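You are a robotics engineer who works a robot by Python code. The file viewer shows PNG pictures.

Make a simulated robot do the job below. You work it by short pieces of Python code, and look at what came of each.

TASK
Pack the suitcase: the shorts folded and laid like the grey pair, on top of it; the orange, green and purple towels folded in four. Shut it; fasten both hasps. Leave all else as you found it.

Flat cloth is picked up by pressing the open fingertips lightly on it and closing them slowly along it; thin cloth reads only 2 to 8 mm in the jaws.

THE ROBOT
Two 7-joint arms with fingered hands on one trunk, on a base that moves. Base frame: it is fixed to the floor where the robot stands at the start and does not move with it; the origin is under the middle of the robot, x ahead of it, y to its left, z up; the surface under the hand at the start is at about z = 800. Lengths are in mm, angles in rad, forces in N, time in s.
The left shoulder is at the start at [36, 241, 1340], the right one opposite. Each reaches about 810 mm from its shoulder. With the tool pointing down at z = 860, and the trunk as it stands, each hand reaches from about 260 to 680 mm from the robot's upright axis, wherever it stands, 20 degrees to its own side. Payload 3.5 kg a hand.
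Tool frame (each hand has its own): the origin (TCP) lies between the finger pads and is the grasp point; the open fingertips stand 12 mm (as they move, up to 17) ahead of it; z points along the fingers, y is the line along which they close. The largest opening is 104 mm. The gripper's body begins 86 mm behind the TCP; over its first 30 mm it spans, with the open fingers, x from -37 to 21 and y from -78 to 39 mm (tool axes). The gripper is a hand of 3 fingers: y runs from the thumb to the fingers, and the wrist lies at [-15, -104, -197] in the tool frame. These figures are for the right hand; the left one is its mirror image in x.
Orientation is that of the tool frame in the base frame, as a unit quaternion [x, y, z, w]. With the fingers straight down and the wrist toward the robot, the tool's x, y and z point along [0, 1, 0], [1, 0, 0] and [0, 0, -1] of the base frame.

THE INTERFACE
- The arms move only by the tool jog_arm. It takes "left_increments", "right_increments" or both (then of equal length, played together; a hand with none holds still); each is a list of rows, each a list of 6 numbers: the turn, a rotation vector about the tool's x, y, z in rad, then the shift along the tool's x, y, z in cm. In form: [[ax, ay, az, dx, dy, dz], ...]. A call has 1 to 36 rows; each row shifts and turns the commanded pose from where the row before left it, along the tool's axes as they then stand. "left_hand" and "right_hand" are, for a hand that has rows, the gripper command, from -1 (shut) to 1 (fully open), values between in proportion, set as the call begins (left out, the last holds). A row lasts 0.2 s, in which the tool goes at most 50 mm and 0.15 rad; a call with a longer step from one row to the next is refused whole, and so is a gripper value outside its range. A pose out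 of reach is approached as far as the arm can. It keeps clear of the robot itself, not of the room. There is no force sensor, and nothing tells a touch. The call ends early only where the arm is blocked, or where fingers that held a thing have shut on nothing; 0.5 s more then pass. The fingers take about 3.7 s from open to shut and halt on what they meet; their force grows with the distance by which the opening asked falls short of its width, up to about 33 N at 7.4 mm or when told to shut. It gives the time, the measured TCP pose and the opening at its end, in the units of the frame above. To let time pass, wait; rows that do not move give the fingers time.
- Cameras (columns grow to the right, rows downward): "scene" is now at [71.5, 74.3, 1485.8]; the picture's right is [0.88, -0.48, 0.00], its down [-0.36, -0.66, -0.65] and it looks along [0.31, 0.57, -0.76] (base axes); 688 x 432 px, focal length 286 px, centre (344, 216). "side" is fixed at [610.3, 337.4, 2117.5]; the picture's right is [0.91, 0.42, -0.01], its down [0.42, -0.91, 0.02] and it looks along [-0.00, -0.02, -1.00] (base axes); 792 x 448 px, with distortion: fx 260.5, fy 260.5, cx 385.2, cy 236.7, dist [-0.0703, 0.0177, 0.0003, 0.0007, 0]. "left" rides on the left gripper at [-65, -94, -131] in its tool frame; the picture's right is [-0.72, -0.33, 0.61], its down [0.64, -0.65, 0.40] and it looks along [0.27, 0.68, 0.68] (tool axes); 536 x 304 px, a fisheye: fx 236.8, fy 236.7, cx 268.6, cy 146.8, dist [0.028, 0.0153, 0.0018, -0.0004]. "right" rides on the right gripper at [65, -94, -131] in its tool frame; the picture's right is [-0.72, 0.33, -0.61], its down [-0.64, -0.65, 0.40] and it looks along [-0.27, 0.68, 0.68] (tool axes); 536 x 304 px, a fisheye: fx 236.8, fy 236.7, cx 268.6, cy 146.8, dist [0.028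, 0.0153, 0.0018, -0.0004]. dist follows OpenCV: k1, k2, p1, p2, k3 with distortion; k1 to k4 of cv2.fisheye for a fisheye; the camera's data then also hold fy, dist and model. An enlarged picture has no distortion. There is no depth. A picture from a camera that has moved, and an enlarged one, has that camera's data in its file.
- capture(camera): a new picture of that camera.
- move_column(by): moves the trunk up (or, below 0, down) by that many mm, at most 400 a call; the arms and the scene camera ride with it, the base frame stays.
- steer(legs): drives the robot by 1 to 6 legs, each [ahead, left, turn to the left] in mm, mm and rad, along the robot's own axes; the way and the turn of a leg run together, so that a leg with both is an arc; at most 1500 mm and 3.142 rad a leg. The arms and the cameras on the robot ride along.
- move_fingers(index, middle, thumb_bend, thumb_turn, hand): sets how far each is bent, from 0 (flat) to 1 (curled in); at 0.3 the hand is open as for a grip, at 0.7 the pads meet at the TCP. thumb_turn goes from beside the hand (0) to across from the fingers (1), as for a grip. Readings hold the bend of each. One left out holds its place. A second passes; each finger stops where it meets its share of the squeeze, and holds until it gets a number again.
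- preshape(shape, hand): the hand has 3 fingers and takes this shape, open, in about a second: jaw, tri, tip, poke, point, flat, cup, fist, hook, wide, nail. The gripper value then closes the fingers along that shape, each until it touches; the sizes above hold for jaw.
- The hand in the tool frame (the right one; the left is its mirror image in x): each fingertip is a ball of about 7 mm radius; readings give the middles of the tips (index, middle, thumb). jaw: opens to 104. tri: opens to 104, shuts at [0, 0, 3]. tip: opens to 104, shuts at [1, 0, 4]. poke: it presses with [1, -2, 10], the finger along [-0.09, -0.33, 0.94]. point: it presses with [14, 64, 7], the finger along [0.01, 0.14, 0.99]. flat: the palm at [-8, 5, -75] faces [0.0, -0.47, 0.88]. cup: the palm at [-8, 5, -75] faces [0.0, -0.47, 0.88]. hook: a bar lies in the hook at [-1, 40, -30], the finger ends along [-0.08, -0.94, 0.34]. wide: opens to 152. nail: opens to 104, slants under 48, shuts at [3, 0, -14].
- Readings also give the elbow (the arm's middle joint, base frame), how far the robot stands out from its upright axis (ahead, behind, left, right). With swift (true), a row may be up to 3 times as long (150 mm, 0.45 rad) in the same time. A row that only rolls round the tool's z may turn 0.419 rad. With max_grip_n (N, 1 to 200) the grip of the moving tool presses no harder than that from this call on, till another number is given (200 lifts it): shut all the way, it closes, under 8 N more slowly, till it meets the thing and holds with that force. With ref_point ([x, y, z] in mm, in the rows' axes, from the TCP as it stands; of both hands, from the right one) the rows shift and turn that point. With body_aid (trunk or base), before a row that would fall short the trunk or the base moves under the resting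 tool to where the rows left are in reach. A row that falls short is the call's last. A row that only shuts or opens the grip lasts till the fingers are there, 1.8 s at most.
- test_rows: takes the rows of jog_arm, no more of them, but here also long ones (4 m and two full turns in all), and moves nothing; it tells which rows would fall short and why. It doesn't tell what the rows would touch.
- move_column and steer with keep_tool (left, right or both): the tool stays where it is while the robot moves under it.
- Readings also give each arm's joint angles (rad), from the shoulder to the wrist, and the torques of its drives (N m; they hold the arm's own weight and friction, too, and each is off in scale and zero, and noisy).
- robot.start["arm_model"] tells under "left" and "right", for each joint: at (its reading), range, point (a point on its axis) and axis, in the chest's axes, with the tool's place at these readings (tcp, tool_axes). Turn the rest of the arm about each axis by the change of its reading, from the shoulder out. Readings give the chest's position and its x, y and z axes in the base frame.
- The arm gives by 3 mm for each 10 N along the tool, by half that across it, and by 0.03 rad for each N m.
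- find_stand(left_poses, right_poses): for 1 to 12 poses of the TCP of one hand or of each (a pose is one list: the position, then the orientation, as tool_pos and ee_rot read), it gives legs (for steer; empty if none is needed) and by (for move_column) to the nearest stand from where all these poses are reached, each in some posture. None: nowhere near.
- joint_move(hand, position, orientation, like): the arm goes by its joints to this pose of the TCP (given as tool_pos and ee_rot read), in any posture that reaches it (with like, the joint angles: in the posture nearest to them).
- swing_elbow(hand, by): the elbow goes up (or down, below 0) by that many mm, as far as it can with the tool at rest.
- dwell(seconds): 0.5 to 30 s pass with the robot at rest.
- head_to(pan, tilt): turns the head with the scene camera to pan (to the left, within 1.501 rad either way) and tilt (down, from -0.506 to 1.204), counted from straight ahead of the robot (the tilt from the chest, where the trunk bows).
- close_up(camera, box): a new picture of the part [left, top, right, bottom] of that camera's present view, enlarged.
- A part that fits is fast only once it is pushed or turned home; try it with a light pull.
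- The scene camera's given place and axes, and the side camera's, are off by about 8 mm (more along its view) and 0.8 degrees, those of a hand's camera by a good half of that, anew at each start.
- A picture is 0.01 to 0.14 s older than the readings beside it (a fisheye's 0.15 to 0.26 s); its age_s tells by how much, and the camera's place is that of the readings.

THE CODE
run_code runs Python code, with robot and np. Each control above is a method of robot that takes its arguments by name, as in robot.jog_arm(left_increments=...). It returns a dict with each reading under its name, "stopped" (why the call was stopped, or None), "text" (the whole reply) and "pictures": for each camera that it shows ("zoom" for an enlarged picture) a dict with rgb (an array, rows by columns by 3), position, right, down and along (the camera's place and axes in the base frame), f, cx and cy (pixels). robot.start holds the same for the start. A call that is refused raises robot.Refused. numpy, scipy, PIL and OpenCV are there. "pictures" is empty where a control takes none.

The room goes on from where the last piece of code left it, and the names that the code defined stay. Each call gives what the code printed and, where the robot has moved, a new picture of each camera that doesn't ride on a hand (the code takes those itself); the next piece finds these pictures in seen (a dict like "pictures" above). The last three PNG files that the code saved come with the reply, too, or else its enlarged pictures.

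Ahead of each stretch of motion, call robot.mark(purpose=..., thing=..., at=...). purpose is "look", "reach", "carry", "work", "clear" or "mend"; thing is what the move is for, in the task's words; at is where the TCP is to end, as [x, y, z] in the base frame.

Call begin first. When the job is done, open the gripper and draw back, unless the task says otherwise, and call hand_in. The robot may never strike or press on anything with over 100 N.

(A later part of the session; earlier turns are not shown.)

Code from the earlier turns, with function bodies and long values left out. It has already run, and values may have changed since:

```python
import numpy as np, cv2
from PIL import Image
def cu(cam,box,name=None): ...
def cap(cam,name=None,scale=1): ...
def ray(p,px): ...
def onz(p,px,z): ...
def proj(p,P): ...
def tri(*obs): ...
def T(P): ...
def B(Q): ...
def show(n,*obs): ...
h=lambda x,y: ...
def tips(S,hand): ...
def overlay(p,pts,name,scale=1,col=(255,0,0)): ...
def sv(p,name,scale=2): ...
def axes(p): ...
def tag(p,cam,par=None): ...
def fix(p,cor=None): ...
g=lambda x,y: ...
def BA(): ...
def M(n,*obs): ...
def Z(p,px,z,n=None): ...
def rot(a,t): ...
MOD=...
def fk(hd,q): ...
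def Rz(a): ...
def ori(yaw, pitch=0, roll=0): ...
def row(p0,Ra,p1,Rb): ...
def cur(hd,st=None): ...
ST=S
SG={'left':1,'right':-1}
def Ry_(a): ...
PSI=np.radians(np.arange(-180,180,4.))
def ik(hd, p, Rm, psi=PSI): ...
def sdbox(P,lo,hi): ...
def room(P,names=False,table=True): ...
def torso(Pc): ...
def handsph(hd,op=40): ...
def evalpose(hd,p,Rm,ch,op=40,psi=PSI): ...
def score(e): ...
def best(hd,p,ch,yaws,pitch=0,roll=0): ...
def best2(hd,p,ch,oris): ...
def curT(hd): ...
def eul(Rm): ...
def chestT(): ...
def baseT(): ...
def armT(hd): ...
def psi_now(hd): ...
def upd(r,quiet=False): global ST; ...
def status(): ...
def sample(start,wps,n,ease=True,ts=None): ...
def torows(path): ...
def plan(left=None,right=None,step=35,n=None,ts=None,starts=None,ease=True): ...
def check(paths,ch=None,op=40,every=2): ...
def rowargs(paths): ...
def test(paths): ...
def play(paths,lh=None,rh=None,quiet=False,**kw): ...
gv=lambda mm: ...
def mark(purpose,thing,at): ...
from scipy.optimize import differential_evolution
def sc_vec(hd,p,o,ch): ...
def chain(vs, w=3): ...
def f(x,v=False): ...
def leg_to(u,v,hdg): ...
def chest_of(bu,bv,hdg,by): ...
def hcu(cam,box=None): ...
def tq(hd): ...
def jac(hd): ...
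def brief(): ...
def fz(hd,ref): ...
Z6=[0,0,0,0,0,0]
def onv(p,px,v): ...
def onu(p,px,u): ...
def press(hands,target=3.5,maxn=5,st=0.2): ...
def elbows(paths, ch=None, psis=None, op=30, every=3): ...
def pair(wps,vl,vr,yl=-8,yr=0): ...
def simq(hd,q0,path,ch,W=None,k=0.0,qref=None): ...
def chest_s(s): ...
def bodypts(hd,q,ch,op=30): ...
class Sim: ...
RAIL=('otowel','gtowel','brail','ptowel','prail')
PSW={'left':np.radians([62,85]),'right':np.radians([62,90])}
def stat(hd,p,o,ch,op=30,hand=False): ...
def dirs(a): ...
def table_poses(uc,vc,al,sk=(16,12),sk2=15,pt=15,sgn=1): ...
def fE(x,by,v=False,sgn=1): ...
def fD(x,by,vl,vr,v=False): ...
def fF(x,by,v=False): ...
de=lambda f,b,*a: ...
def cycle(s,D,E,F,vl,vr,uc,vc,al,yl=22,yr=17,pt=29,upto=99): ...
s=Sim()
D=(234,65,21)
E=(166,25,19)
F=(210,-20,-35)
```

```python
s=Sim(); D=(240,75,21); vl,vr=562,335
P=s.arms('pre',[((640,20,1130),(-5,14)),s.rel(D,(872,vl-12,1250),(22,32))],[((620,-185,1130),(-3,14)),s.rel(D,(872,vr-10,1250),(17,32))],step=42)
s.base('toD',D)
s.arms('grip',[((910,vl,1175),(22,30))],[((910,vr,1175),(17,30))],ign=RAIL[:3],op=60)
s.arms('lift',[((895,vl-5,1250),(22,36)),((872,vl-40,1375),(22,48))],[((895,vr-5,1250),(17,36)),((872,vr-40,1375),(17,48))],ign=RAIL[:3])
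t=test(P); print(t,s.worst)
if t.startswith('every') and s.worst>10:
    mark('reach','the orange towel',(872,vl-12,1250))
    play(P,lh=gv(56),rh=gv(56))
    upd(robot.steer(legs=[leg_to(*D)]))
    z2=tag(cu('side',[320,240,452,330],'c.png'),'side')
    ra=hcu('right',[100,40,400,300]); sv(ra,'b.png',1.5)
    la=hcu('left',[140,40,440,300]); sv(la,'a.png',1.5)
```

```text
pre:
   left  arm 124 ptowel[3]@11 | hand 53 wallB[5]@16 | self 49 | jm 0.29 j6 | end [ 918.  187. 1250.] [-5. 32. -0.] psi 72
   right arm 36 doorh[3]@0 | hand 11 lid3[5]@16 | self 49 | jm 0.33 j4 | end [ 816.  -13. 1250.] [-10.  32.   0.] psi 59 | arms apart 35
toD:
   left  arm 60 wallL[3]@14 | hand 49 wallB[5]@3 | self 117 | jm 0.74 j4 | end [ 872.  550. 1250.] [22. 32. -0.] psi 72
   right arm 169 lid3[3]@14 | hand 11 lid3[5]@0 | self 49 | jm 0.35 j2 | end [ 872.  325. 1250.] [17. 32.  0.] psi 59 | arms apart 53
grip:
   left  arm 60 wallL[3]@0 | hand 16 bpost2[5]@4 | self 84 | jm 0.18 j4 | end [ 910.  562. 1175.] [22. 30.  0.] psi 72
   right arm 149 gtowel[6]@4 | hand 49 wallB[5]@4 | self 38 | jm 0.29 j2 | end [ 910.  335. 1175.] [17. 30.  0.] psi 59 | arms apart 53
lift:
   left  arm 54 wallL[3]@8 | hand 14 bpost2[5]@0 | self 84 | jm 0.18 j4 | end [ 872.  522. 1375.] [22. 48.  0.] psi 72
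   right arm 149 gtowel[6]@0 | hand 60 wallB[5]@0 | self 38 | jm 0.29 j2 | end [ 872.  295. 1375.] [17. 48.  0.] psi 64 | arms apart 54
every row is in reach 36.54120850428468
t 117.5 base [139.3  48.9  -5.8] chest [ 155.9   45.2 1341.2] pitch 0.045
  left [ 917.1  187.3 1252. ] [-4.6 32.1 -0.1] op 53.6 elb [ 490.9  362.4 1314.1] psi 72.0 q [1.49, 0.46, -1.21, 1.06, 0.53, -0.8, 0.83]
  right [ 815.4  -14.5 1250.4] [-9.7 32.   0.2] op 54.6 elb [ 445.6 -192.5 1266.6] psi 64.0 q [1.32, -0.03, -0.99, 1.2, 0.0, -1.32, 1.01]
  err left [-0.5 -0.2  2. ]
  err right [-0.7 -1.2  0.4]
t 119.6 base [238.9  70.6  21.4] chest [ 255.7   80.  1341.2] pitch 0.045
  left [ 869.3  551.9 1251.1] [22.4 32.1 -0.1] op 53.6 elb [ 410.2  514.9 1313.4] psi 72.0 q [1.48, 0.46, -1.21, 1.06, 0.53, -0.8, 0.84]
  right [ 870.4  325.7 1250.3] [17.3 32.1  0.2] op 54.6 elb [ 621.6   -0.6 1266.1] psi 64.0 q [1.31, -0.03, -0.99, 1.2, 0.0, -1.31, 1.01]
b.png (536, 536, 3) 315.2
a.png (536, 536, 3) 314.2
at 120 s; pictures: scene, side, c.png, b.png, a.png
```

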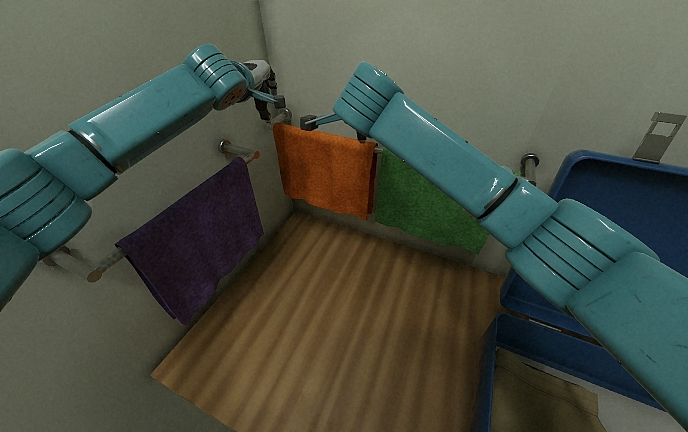

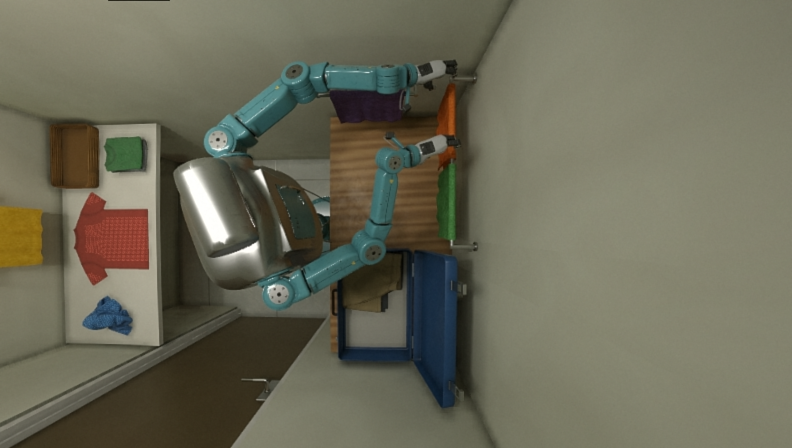

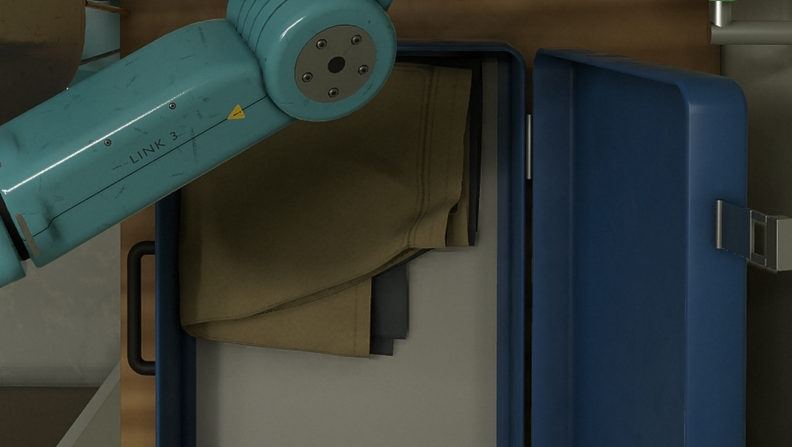

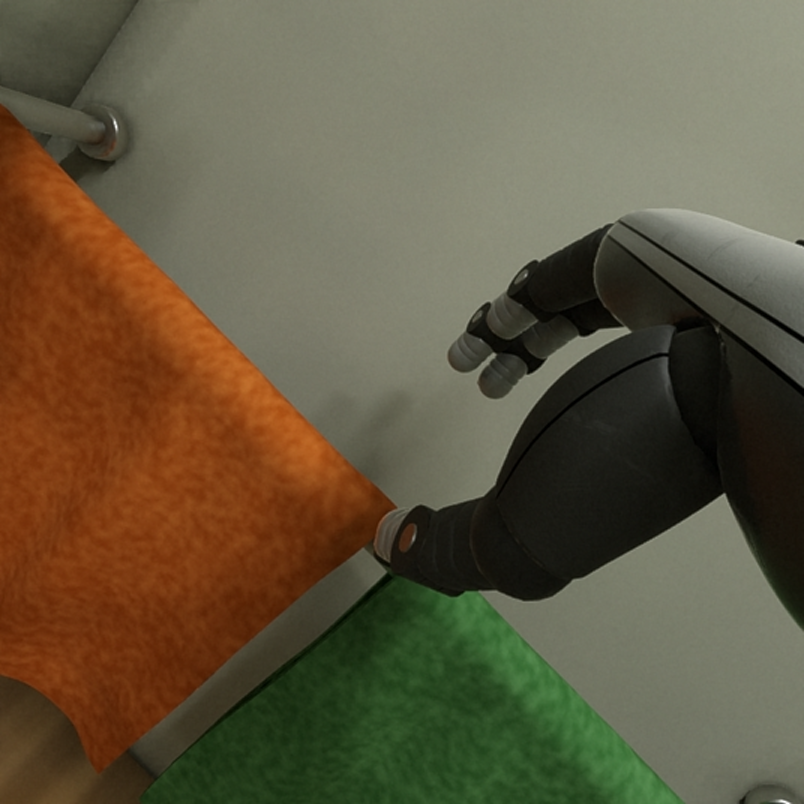

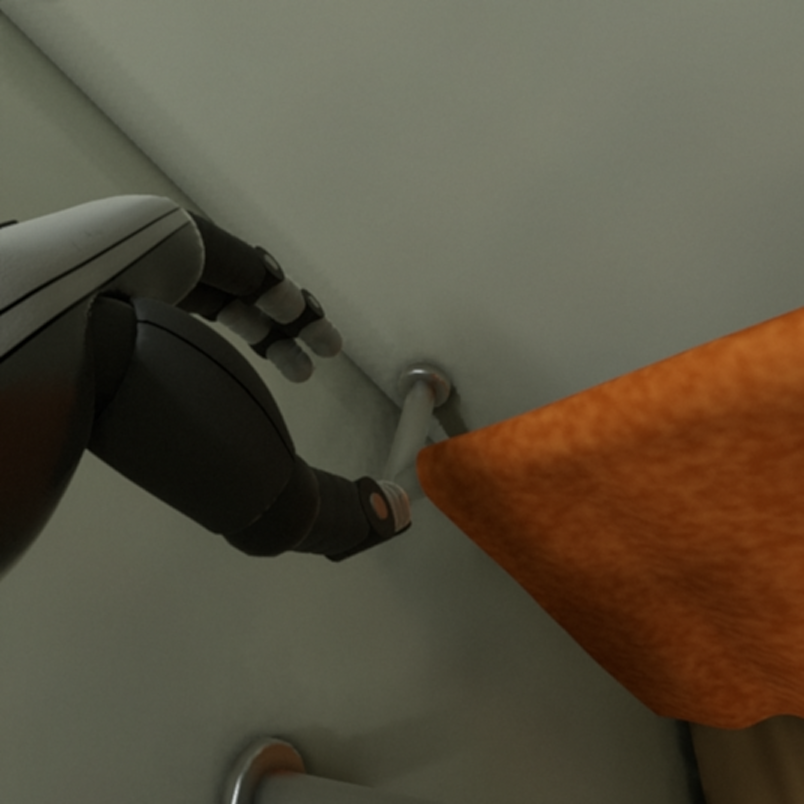

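```python
def circ(u,v,z,r,axis='v'):
    a=np.linspace(0,2*np.pi,17)[:-1]
    return [B((u+r*np.cos(t),v,z+r*np.sin(t))) if axis=='v' else B((u,v+r*np.cos(t),z+r*np.sin(t))) for t in a]
def ov(p,pts,name,scale=1.5,gain=1.0):
    im=cv2.resize(p['rgb'],None,fx=scale,fy=scale,interpolation=cv2.INTER_CUBIC); im=np.clip(im*gain,0,255).astype(np.uint8)
    for q in proj(fix(p),pts):
        q=(q+.5)*scale-.5
        if abs(q).max()<5000: cv2.circle(im,(int(round(q[0])),int(round(q[1]))),2,(0,255,255),-1)
    Image.fromarray(im).save(name)
pts=circ(910,585,1171,12)+circ(910,312,1171,12)+circ(910,450,1171,12)+circ(910,291,1171,12)+circ(910,160,1171,12)
ov(ra,pts,'b.png'); ov(la,pts,'a.png')
t3=tag(cu('side',[400,50,500,175]),'side'); ov(t3,pts+list(tips(ST,'left'))+list(tips(ST,'right')),'c.png',2)
```

```text
at 120 s; pictures: b.png, a.png, c.png
```

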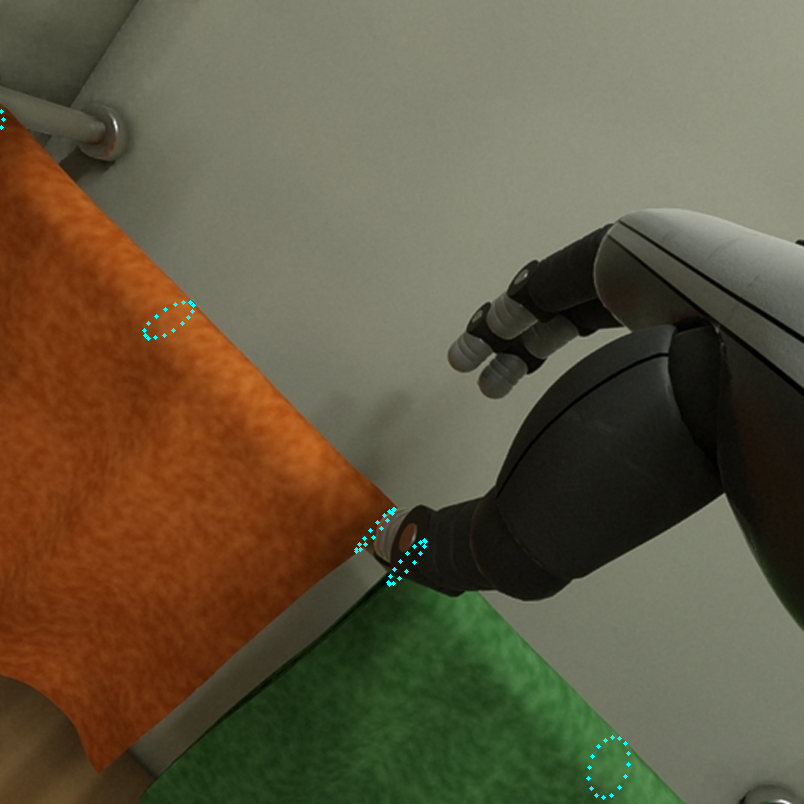

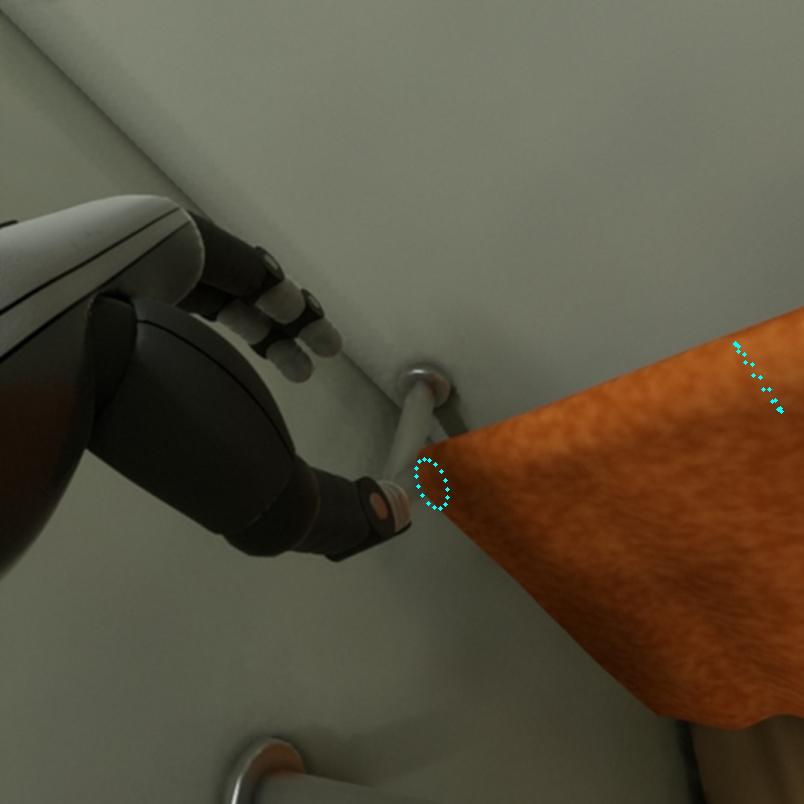

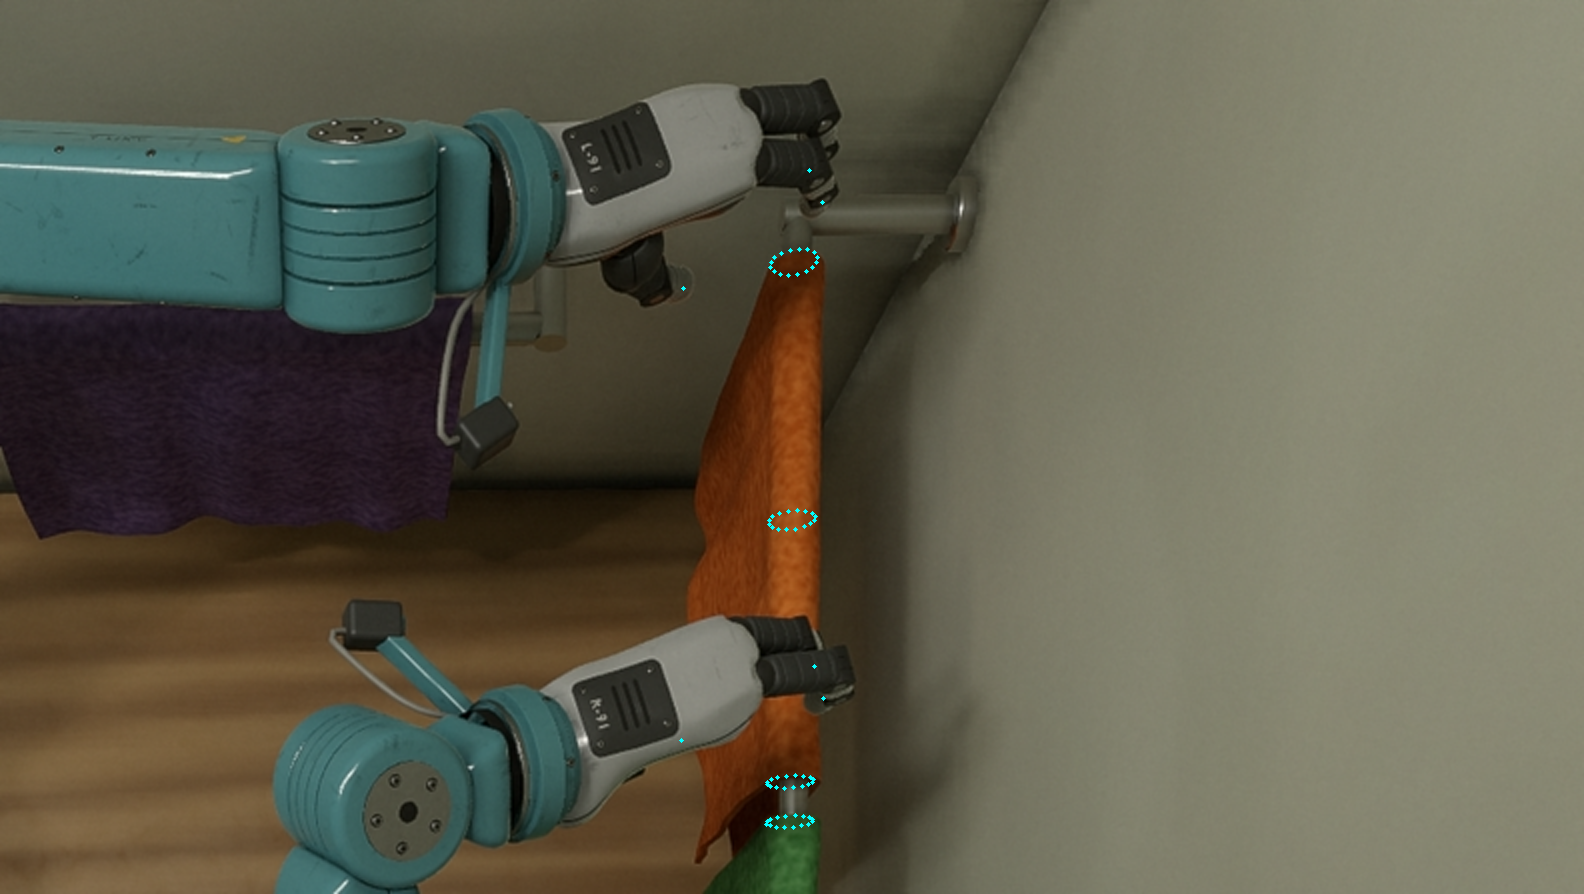

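```python
P=plan(left=[((890,553,1208),(21,30)),((911,560,1174),(21,30))],right=[((890,331,1207),(16,30)),((911,337,1172),(16,30))],n=8)
t=test(P); print(t)
if t.startswith('every'):
    mark('reach','the orange towel',(911,560,1174))
    play(P,quiet=True); brief()
    ref={hd:tq(hd) for hd in MOD}
    upd(robot.jog_arm(left_increments=[Z6]*3,right_increments=[Z6]*3,left_hand=-1,right_hand=-1,max_grip_n=8),True); brief(); print(ST['time_s'])
    ra=hcu('right',[200,100,350,240]); sv(ra,'b.png',1.5)
    la=hcu('left',[190,100,340,240]); sv(la,'a.png',1.5)
    t3=tag(cu('side',[410,60,480,170],'c.png'),'side')
```

```text
every row is in reach
left [ 910.4  560.  1174.6] [21.3 29.8 -0.1] op 53.6 [[-6.0, 35.4, 3.9], [10.5, 35.2, 4.2], [-0.9, -36.8, 2.3]] [13.61, -0.1, 2.32, 3.21, -0.25, 0.6, 0.07]
right [ 911.2  337.1 1172.4] [16.1 30.   0.1] op 54.6 [[5.8, 35.0, 5.1], [-10.1, 35.1, 3.6], [-0.4, -36.1, 2.7]] [16.9, -0.15, 5.17, 2.34, -0.76, 0.35, 0.08]
left [ 911.5  559.2 1175.7] [21.  29.9 -0.1] op 16.5 [[-7.1, 15.2, 5.2], [11.2, 20.4, 3.7], [2.1, -16.8, 3.5]] [11.79, 1.52, 2.03, 1.83, -0.2, 0.07, 0.0]
right [ 912.9  336.  1173.7] [16.  30.2  0.1] op 12.6 [[6.1, 18.1, 5.9], [-11.1, 15.7, 6.7], [0.9, -16.7, 3.5]] [14.4, -1.18, 4.11, 3.05, 0.16, 0.17, 0.01]
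124.5
b.png (536, 536, 3) 780.1
a.png (536, 536, 3) 780.1
at 127 s; pictures: scene, side, b.png, a.png, c.png
```

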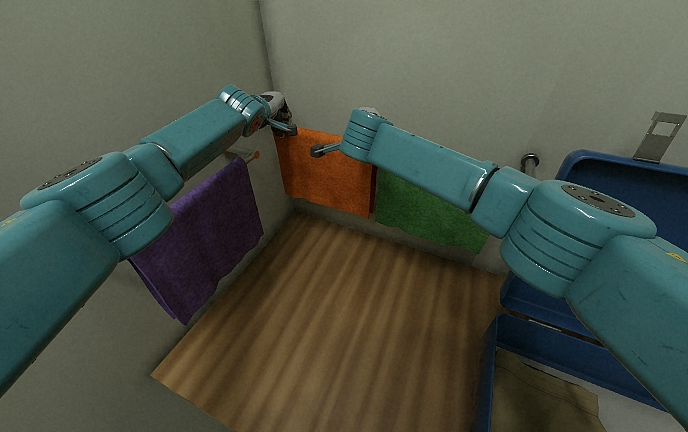

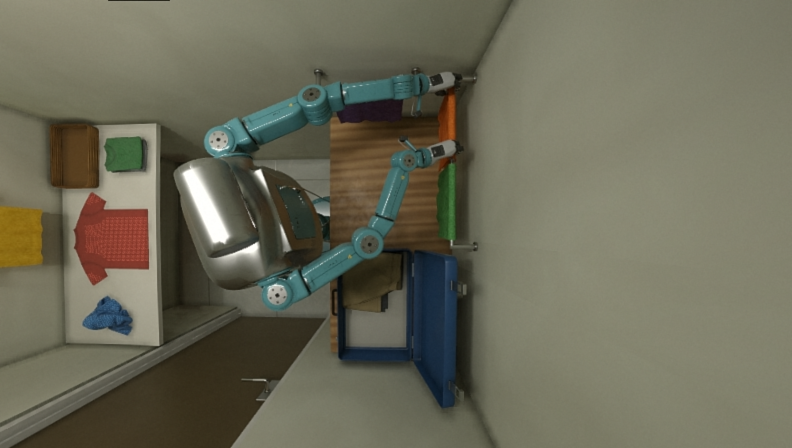

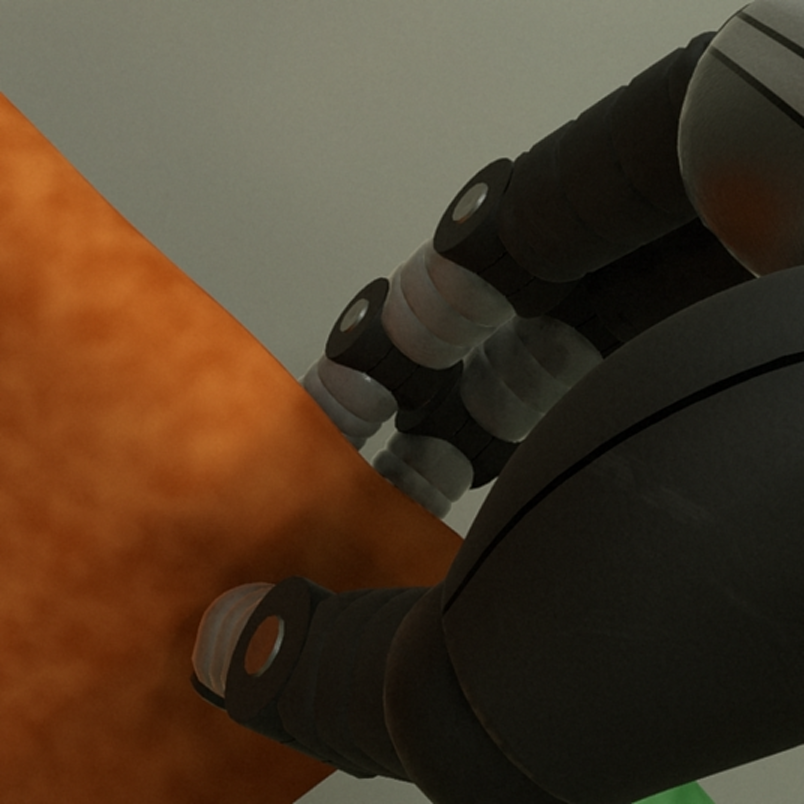

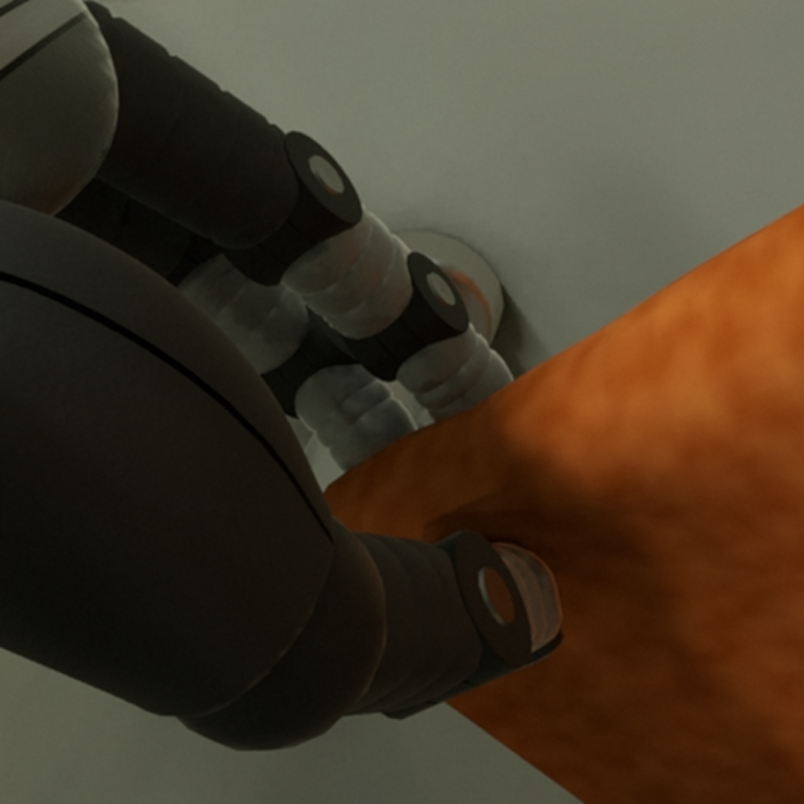

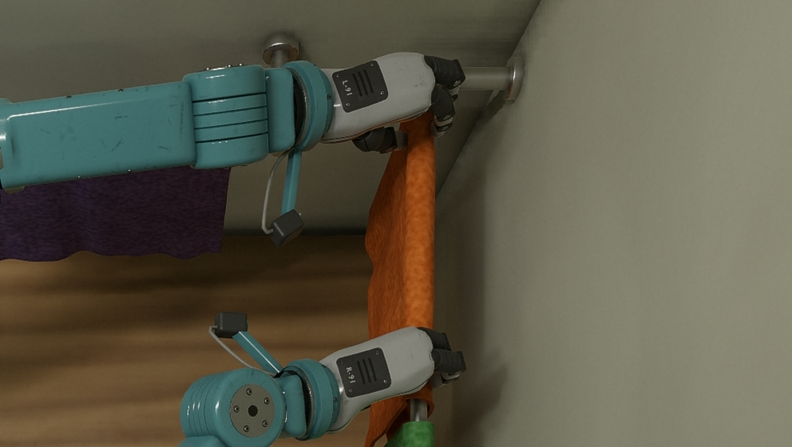

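```python
mark('work','the orange towel',(899,555,1196))
rows=[[0,0,0,0,0,-0.18]]*14+[Z6]*2
upd(robot.jog_arm(left_increments=rows,right_increments=rows,max_grip_n=8),True); brief(); print(ST['time_s'])
ra=hcu('right',[170,80,380,260]); sv(ra,'b.png',1.5)
la=hcu('left',[160,80,370,260]); sv(la,'a.png',1.5)
t3=tag(cu('side',[410,60,480,170],'c.png'),'side')
```

```text
left [ 899.7  555.8 1196.3] [21.2 29.9 -0.1] op 9.9 [[-7.4, 11.2, 3.6], [10.7, 13.9, 3.1], [0.4, -7.4, 1.9]] [13.24, -0.22, 3.43, 2.72, -0.28, 0.61, 0.03]
right [ 899.2  333.6 1193.9] [16.1 29.9  0. ] op 6.7 [[5.4, 10.7, 2.8], [-11.0, 7.6, 4.2], [0.8, -7.1, 2.1]] [16.92, 0.57, 5.74, 1.53, -0.8, 0.23, 0.13]
130.8
b.png (536, 536, 3) 525.9
a.png (536, 536, 3) 525.9
at 133 s; pictures: scene, side, b.png, a.png, c.png
```

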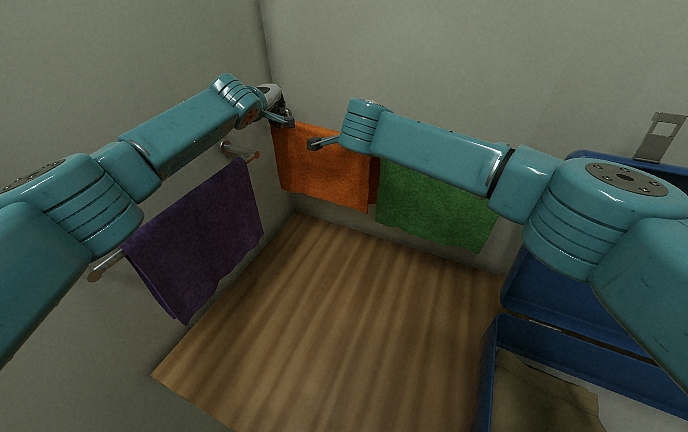

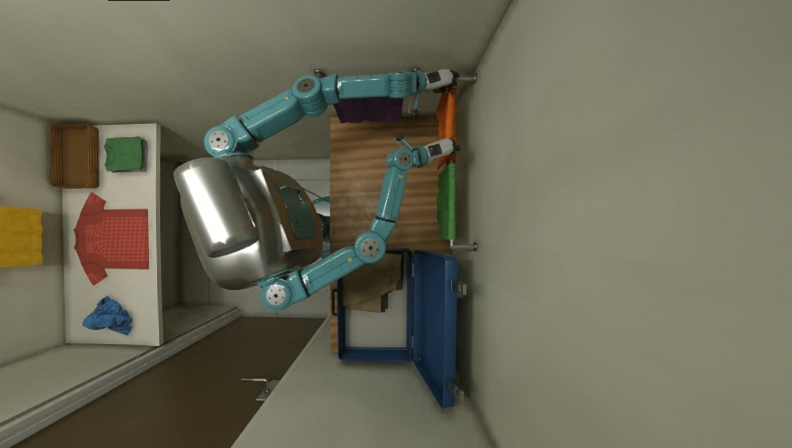

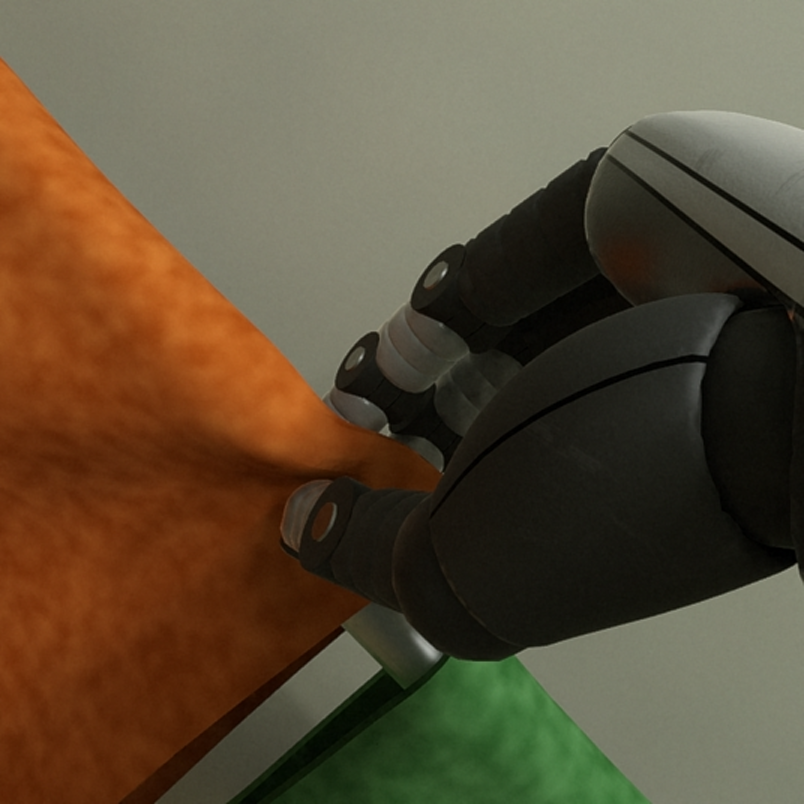

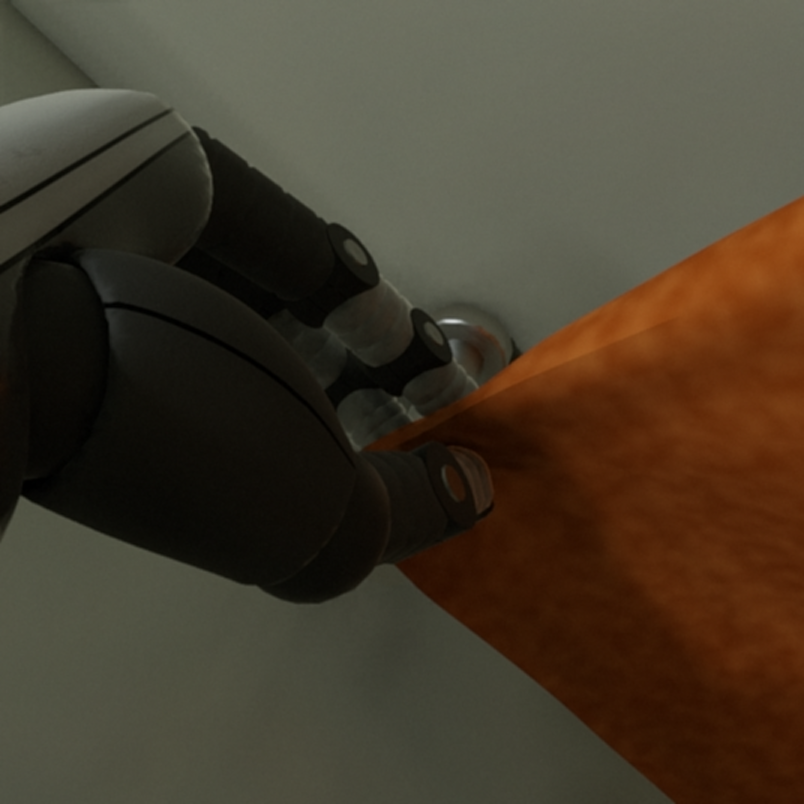

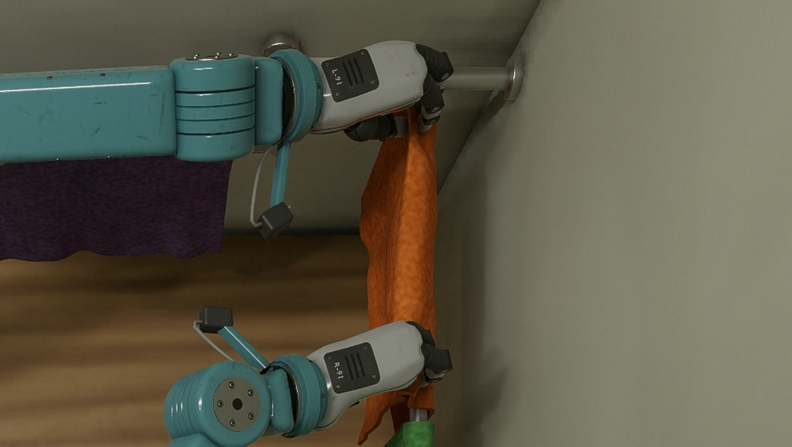

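```python
def simq(hd,q0,path,ch,**kw):
    c,Rc=ch; q=np.array(q0,float); out=[]; rng=MOD[hd]['rng']
    p,Rm,Pj,_=fk(hd,q); o=ik(hd,p,Rm); ps=PSI[np.argmin(np.linalg.norm(o[1]-Pj[3],axis=1))] if o else 1.0
    for pt,Rt in path:
        cand=ps+np.radians(np.arange(-30,30.1,1.0)); o=ik(hd,Rc.T@(pt-c),Rc.T@Rt,cand)
        if o is not None:
            Q=o[0][:,0]; pen=(np.maximum(0,rng[:,0]+.17-Q)**2+np.maximum(0,Q-rng[:,1]+.17)**2); pen[:,3]=0
            sh=np.array([20,SG[hd]*240.5,0.]); E,W=o[1],o[2]
            pts=np.stack([sh+(E-sh)*.6,E,E+(W-E)*.5],1); sf=np.maximum(0,15-(torso(pts)-55).min(1))/100
            i=np.argmin(((Q-q)**2).sum(1)+30*pen.sum(1)+3*sf**2); q=Q[i]; ps=cand[i]
        out.append(q.copy())
    return np.array(out)
def col(s,by):
    P={hd:s.pose(hd) for hd in MOD}; b0=s.by; 
    for f_ in np.linspace(0,1,6)[1:]:
        s.by=b0+by*f_; s.q={hd:simq(hd,s.q[hd],[(P[hd][0]+[0,0,by*f_],P[hd][1])],s.ch())[-1] for hd in MOD}
    s.report('col',[(s.q,s.ch())],30)
Zv=np.array([0,0,1.])
def tablepart(s,uc,vc,al,d,yl,yr,y2):
    a,b=dirs(al); c=np.array([uc,vc,0.])
    s.arms('down',[(c+a*125+b*d+Zv*1030,(al+yl,22))],[(c+a*125-b*d+Zv*1030,(al+yr,22))])
    s.arms('lay',[(c+a*65+b*d+Zv*990,(al+yl,20)),(c-a*90+b*d+Zv*824,(al+yl,18))],[(c+a*65-b*d+Zv*990,(al+yr,20)),(c-a*90-b*d+Zv*824,(al+yr,18))])
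    s.arms('pinch2',[(c-a*100+b*(d-15)+Zv*865,(al+28,10)),(c-a*85+Zv*850,(y2,0)),(c-a*85+Zv*814,(y2,0))],[(c-a*40-b*(d-5)+Zv*870,(al+25,10)),(c+a*85+Zv*850,(y2,0)),(c+a*85+Zv*814,(y2,0))],op=60)
for E,uc,vc,al,by in (((170,38,21),675,208,-10,-80),((165,60,18),670,200,-15,-80)):
    s=Sim(); print(E)
    s.arms('lift',[((893,554,1280),(21,36)),((878,549,1400),(21,48))],[((893,332,1280),(16,36)),((878,327,1400),(16,48))],ign=RAIL[:3])
    s.base('toE',E); col(s,by)
    tablepart(s,uc,vc,al,111,19,14,al+75)
```

```text
(170, 38, 21)
lift:
   left  arm 64 wallL[3]@8 | hand 34 bpost2[5]@0 | self 96 | jm 0.40 j4 | end [ 878.  549. 1400.] [21. 48.  0.] psi 72
   right arm 165 lid3[3]@1 | hand 74 wallB[5]@0 | self 54 | jm 0.38 j2 | end [ 878.  327. 1400.] [16. 48. -0.] psi 100 | arms apart 48
toE:
   left  arm 64 wallL[3]@0 | hand 65 wallL[5]@0 | self 116 | jm 0.76 j4 | end [ 813.  511. 1400.] [21. 48.  0.] psi 72
   right arm 191 lid3[3]@0 | hand 100 wallB[5]@0 | self 59 | jm 0.45 j2 | end [ 811.  290. 1400.] [16. 48. -0.] psi 100 | arms apart 48
col:
   left  arm 63 prail[3]@0 | hand 102 wallL[5]@0 | self 123 | jm 0.89 j4 | end [ 813.  511. 1320.] [21. 48.  0.] psi 72
   right arm 204 lid3[3]@0 | hand 158 gtowel[8]@0 | self 63 | jm 0.47 j2 | end [ 811.  290. 1320.] [16. 48. -0.] psi 100 | arms apart 48
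down:
   left  arm 33 prail[3]@7 | hand 49 gtowel[5]@14 | self 78 | jm 0.57 j2 | end [ 817.  296. 1030.] [ 9. 22.  0.] psi 80
   right arm 163 lid2[3]@10 | hand 77 gtowel[5]@7 | self 63 | jm 0.42 j6 | end [ 779.   77. 1030.] [ 4. 22.  0.] psi 88 | arms apart 46
lay:
   left  arm 48 prail[3]@3 | hand 49 gtowel[5]@0 | self 78 | jm 0.57 j2 | end [606. 333. 824.] [ 9. 18.  0.] psi 80
   right arm 50 cL[5]@11 | hand 86 gtowel[5]@0 | self 50 | jm 0.18 j6 | end [567. 114. 824.] [ 4. 18.  0.] psi 84 | arms apart 46
pinch2:
   left  arm 81 wallL[3]@2 | hand 119 cL[9]@12 | self 30 | jm 0.11 j6 | end [591. 223. 814.] [65.  0. -0.] psi 64
   right arm 50 cL[5]@0 | hand 86 cL[0]@1 | self 50 | jm 0.19 j6 | end [759. 193. 814.] [65.  0.  0.] psi 96 | arms apart -19
(165, 60, 18)
lift:
   left  arm 64 wallL[3]@8 | hand 34 bpost2[5]@0 | self 96 | jm 0.40 j4 | end [ 878.  549. 1400.] [21. 48.  0.] psi 72
   right arm 165 lid3[3]@1 | hand 74 wallB[5]@0 | self 54 | jm 0.38 j2 | end [ 878.  327. 1400.] [16. 48. -0.] psi 100 | arms apart 48
toE:
   left  arm 64 wallL[3]@0 | hand 65 wallL[5]@0 | self 116 | jm 0.76 j4 | end [ 832.  499. 1400.] [18. 48.  0.] psi 72
   right arm 191 lid3[3]@0 | hand 100 wallB[5]@0 | self 59 | jm 0.45 j2 | end [ 818.  278. 1400.] [13. 48. -0.] psi 100 | arms apart 48
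col:
   left  arm 50 prail[3]@0 | hand 115 wallL[5]@0 | self 123 | jm 0.89 j4 | end [ 832.  499. 1320.] [18. 48.  0.] psi 72
   right arm 214 lid3[3]@0 | hand 154 gtowel[8]@0 | self 63 | jm 0.47 j2 | end [ 818.  278. 1320.] [13. 48. -0.] psi 100 | arms apart 48
down:
   left  arm 15 prail[3]@7 | hand 46 otowel[5]@8 | self 80 | jm 0.59 j2 | end [ 820.  275. 1030.] [ 4. 22.  0.] psi 80
   right arm 180 lid2[3]@9 | hand 80 lid1[5]@14 | self 63 | jm 0.36 j6 | end [ 762.   61. 1030.] [-1. 22.  0.] psi 88 | arms apart 46
lay:
   left  arm 28 prail[3]@4 | hand 46 gtowel[5]@0 | self 80 | jm 0.59 j2 | end [612. 330. 824.] [ 4. 18.  0.] psi 80
   right arm 44 cF[4]@11 | hand 80 lid1[5]@0 | self 41 | jm 0.12 j6 | end [554. 116. 824.] [-1. 18.  0.] psi 76 | arms apart 46
pinch2:
   left  arm 59 wallL[3]@2 | hand 117 cL[9]@12 | self 34 | jm 0.10 j6 | end [588. 222. 814.] [60.  0. -0.] psi 64
   right arm 44 cF[4]@0 | hand 96 cL[0]@1 | self 41 | jm 0.17 j6 | end [752. 178. 814.] [60.  0.  0.] psi 88 | arms apart -18
at 133 s; pictures: none, as the robot has not moved
```

```python
P=plan(left=[((893,554,1280),(21,36)),((878,549,1400),(21,48))],right=[((893,332,1280),(16,36)),((878,327,1400),(16,48))],step=28)
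t=test(P); print(t)
if t.startswith('every'):
    mark('carry','the orange towel',(813,511,1320))
    play(P,max_grip_n=11); brief()
    if not ST['stopped']:
        upd(robot.steer(legs=[leg_to(170,38,21)]),True); upd(robot.move_column(by=-80)); brief()
    s1=tag(cu('scene',[230,0,480,220],'c.png'),'scene')
    ra=hcu('right',[40,20,400,304]); sv(ra,'b.png',1.5)
```

```text
every row is in reach
t 135.4 base [239.1  70.7  21.4] chest [ 255.9   79.8 1341.5] pitch 0.045
  left [ 876.8  548.5 1399.6] [20.7 47.9  0.2] op 7.0 elb [ 409.4  516.9 1355.4] psi 68.0 q [1.63, 0.46, -1.15, 1.1, 0.42, -0.75, 0.87]
  right [ 877.3  327.3 1400.4] [15.8 47.9  0.4] op 5.0 elb [ 634.7  -17.4 1394.5] psi 100.0 q [1.78, 0.05, -1.42, 1.19, 0.25, -1.28, 1.33]
  err left [-1.2 -0.5 -0.4]
  err right [-0.7  0.3  0.4]
left [ 876.8  548.5 1399.6] [20.7 47.9  0.2] op 7.0 [[-7.6, 10.6, 4.3], [10.9, 11.5, 2.6], [-0.2, -6.4, 2.7]] [13.0, -0.98, 4.48, 2.31, -0.4, 0.64, 0.0]
right [ 877.3  327.3 1400.4] [15.8 47.9  0.4] op 5.0 [[6.1, 10.2, 3.7], [-9.5, 8.5, 3.4], [0.8, -7.1, 2.1]] [16.01, 1.18, 6.66, 0.31, -1.08, 0.22, 0.01]
t 139.2 base [172.8  45.2  20.9] chest [ 201.8   53.2 1261.5] pitch 0.087
  left [ 812.2  510.9 1320.9] [20.2 48.2  0.2] op 7.0 elb [ 379.6  456.1 1207.6] psi 36.0 q [1.4, 0.29, -0.53, 1.21, 0.2, -0.91, 0.46]
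  right [ 810.9  290.2 1321.3] [15.3 47.9  0.4] op 5.0 elb [ 556.7   -2.2 1209.8] psi 52.0 q [1.42, -0.14, -0.74, 1.28, -0.28, -1.33, 0.82]
left [ 812.2  510.9 1320.9] [20.2 48.2  0.2] op 7.0 [[-7.6, 10.6, 4.3], [10.9, 11.5, 2.6], [-0.2, -6.4, 2.7]] [12.19, 0.46, 3.03, 4.86, -0.4, 0.87, 0.08]
right [ 810.9  290.2 1321.3] [15.3 47.9  0.4] op 5.0 [[6.1, 10.2, 3.7], [-9.5, 8.5, 3.4], [0.8, -7.1, 2.1]] [15.22, 0.5, 3.77, 3.94, -0.9, 0.82, 0.16]
b.png (536, 536, 3) 227.1
at 140 s; pictures: scene, side, c.png, b.png
```

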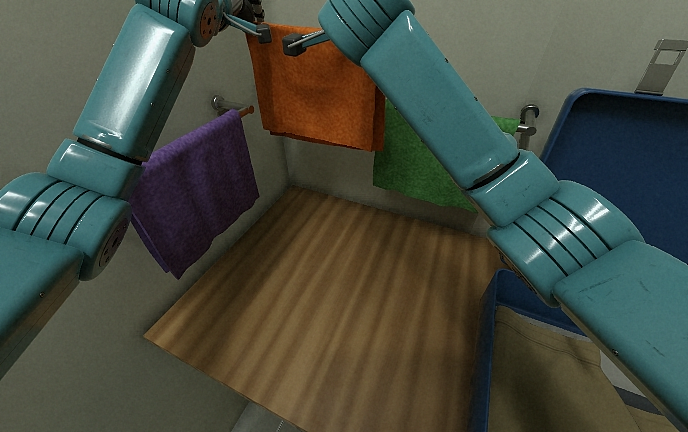

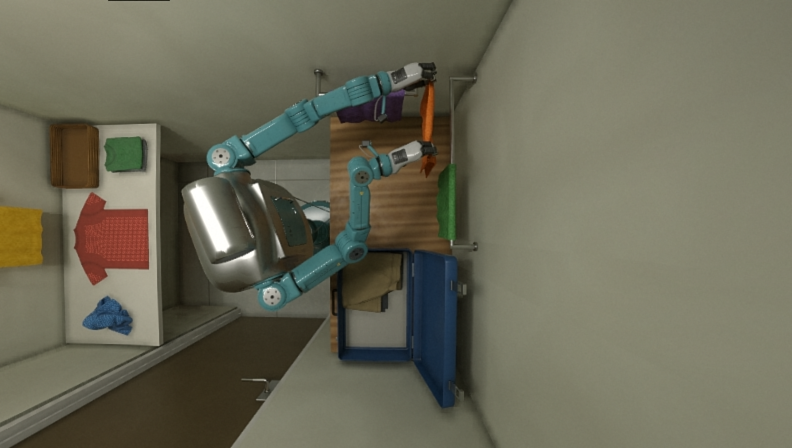

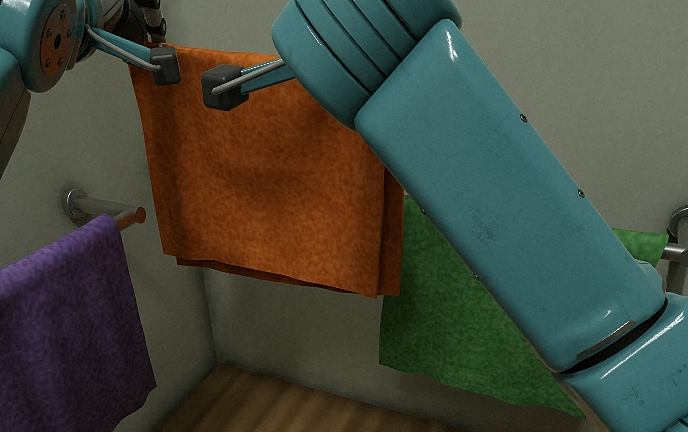

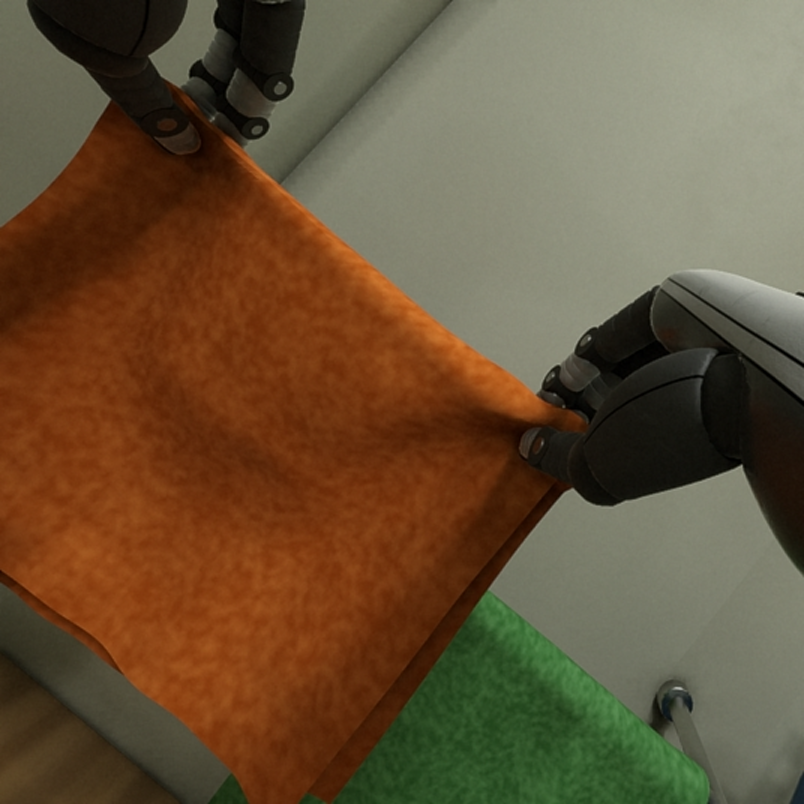

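```python
t3=tag(cu('side',[390,60,470,190],'a.png'),'side')
for n,px,u in (('fL',(162,253),812),('bL',(177,264),825),('fR',(377,297),800),('bR',(400,295),825)): print(n,onu(s1,px,u))
s=Sim(); tablepart(s,675,208,-10,110,19,14,65)
```

```text
fL [ 812.   549.2 1112.8]
bL [ 825.   540.6 1094.2]
fR [ 800.   267.6 1121.9]
bR [ 825.   250.5 1115.2]
down:
   left  arm 30 prail[3]@1 | hand 49 gtowel[5]@14 | self 49 | jm 0.40 j2 | end [ 817.  295. 1030.] [ 9. 22.  0.] psi 44
   right arm 79 cF[3]@14 | hand 75 gtowel[5]@7 | self 39 | jm 0.25 j2 | end [ 779.   78. 1030.] [ 4. 22.  0.] psi 40 | arms apart 44
lay:
   left  arm 124 ptowel[3]@2 | hand 49 gtowel[5]@0 | self 49 | jm 0.40 j2 | end [605. 332. 824.] [ 9. 18.  0.] psi 44
   right arm 8 cF[3]@7 | hand 86 gtowel[5]@0 | self 18 | jm 0.36 j6 | end [567. 115. 824.] [ 4. 18.  0.] psi 48 | arms apart 44
pinch2:
   left  arm 132 table[6]@0 | hand 119 cL[9]@12 | self 0 | jm 0.14 j6 | end [591. 223. 814.] [65.  0. -0.] psi 44
   right arm 9 cF[3]@0 | hand 87 cL[0]@1 | self 20 | jm 0.37 j6 | end [759. 193. 814.] [65.  0.  0.] psi 64 | arms apart -19
at 140 s; pictures: a.png
```

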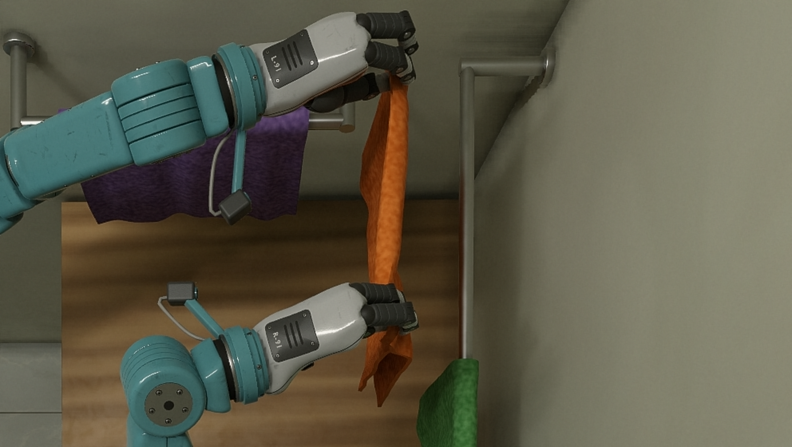

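```python
mark('carry','the orange towel',curT('right')[0])
upd(robot.swing_elbow(hand='right',by=85))
def laywps(uc,vc,al,half,yl,yr,prof):
    a,b=dirs(al); c=np.array([uc,vc,0.])
    return dict(left=[(c+a*(112-d)+b*half+Zv*(803+h_),(al+yl,pt)) for d,h_,pt in prof],right=[(c+a*(112-d)-b*half+Zv*(803+h_),(al+yr,pt)) for d,h_,pt in prof])
s=Sim()
Pa=s.arms('down',**laywps(675,212,-10,110.5,18,13,[(-32,240,24)]),step=36)
Pb=s.arms('lay',**laywps(675,212,-10,110.5,18,13,[(0,207,23),(45,188,22),(100,150,21),(160,92,20),(203,24,20)]),step=20)
PP={k:Pa[k]+Pb[k][1:] for k in Pa}; print(len(PP['left']),s.worst)
t=test(PP); print(t)
if t.startswith('every') and s.worst>10:
    mark('carry','the orange towel',PP['left'][-1][0])
    play(PP); brief()
    t2=tag(cu('side',[330,140,460,240],'c.png'),'side')
    ra=hcu('right',[40,20,400,304]); sv(ra,'b.png',1.5)
```

```text
t 141.5 base [172.8  45.3  20.9] chest [ 202.6   53.5 1260.3] pitch 0.088
  left [ 813.1  511.4 1319.3] [20.3 48.1  0.2] op 7.0 elb [ 380.5  456.4 1206.2] psi 36.0 q [1.4, 0.29, -0.54, 1.21, 0.2, -0.91, 0.46]
  right [ 811.7  290.5 1320. ] [15.2 48.1  0.3] op 5.0 elb [ 584.7  -48.3 1291.1] psi 92.0 q [1.74, 0.06, -1.28, 1.28, 0.16, -1.36, 1.24]
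down:
   left  arm 29 prail[3]@0 | hand 31 gtowel[5]@13 | self 48 | jm 0.38 j2 | end [ 836.  296. 1043.] [ 8. 24.  0.] psi 44
   right arm 160 lid2[3]@8 | hand 65 gtowel[5]@7 | self 63 | jm 0.42 j6 | end [ 798.   78. 1043.] [ 3. 24.  0.] psi 84 | arms apart 43
lay:
   left  arm 122 ptowel[3]@5 | hand 31 gtowel[5]@0 | self 48 | jm 0.38 j2 | end [605. 337. 827.] [ 8. 20.  0.] psi 44
   right arm 36 cF[4]@21 | hand 68 gtowel[5]@0 | self 36 | jm 0.13 j6 | end [566. 119. 827.] [ 3. 20.  0.] psi 68 | arms apart 43
35 26.99322438665508
every row is in reach
t 149.1 base [172.8  45.3  20.9] chest [ 202.    53.3 1261.6] pitch 0.087
  left [605.3 333.  831.6] [ 7.9 20.5  0. ] op 6.7 elb [174.8 420.1 991.5] psi 44.0 q [0.32, 0.44, -0.75, 1.76, -0.16, -0.8, 0.79]
  right [565.5 115.6 831. ] [ 3.  20.3  0.3] op 4.8 elb [ 504.8 -163.5 1031.3] psi 80.0 q [0.78, 0.33, -1.71, 1.87, -0.29, -1.84, 1.89]
  err left [ 0.7 -3.6  4.6]
  err right [-0.7 -3.4  4. ]
left [605.3 333.  831.6] [ 7.9 20.5  0. ] op 6.7 [[-7.4, 9.7, 4.3], [10.9, 11.5, 2.6], [1.2, -7.5, 2.1]] [6.44, 1.7, 3.07, 6.25, -0.29, 0.49, 0.0]
right [565.5 115.6 831. ] [ 3.  20.3  0.3] op 4.8 [[6.0, 9.5, 2.6], [-9.6, 6.8, 4.2], [0.6, -9.7, 2.3]] [8.15, 0.38, 4.79, 4.58, -0.74, -0.13, 0.08]
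b.png (536, 536, 3) 227.1
at 149 s; pictures: scene, side, c.png, b.png
```

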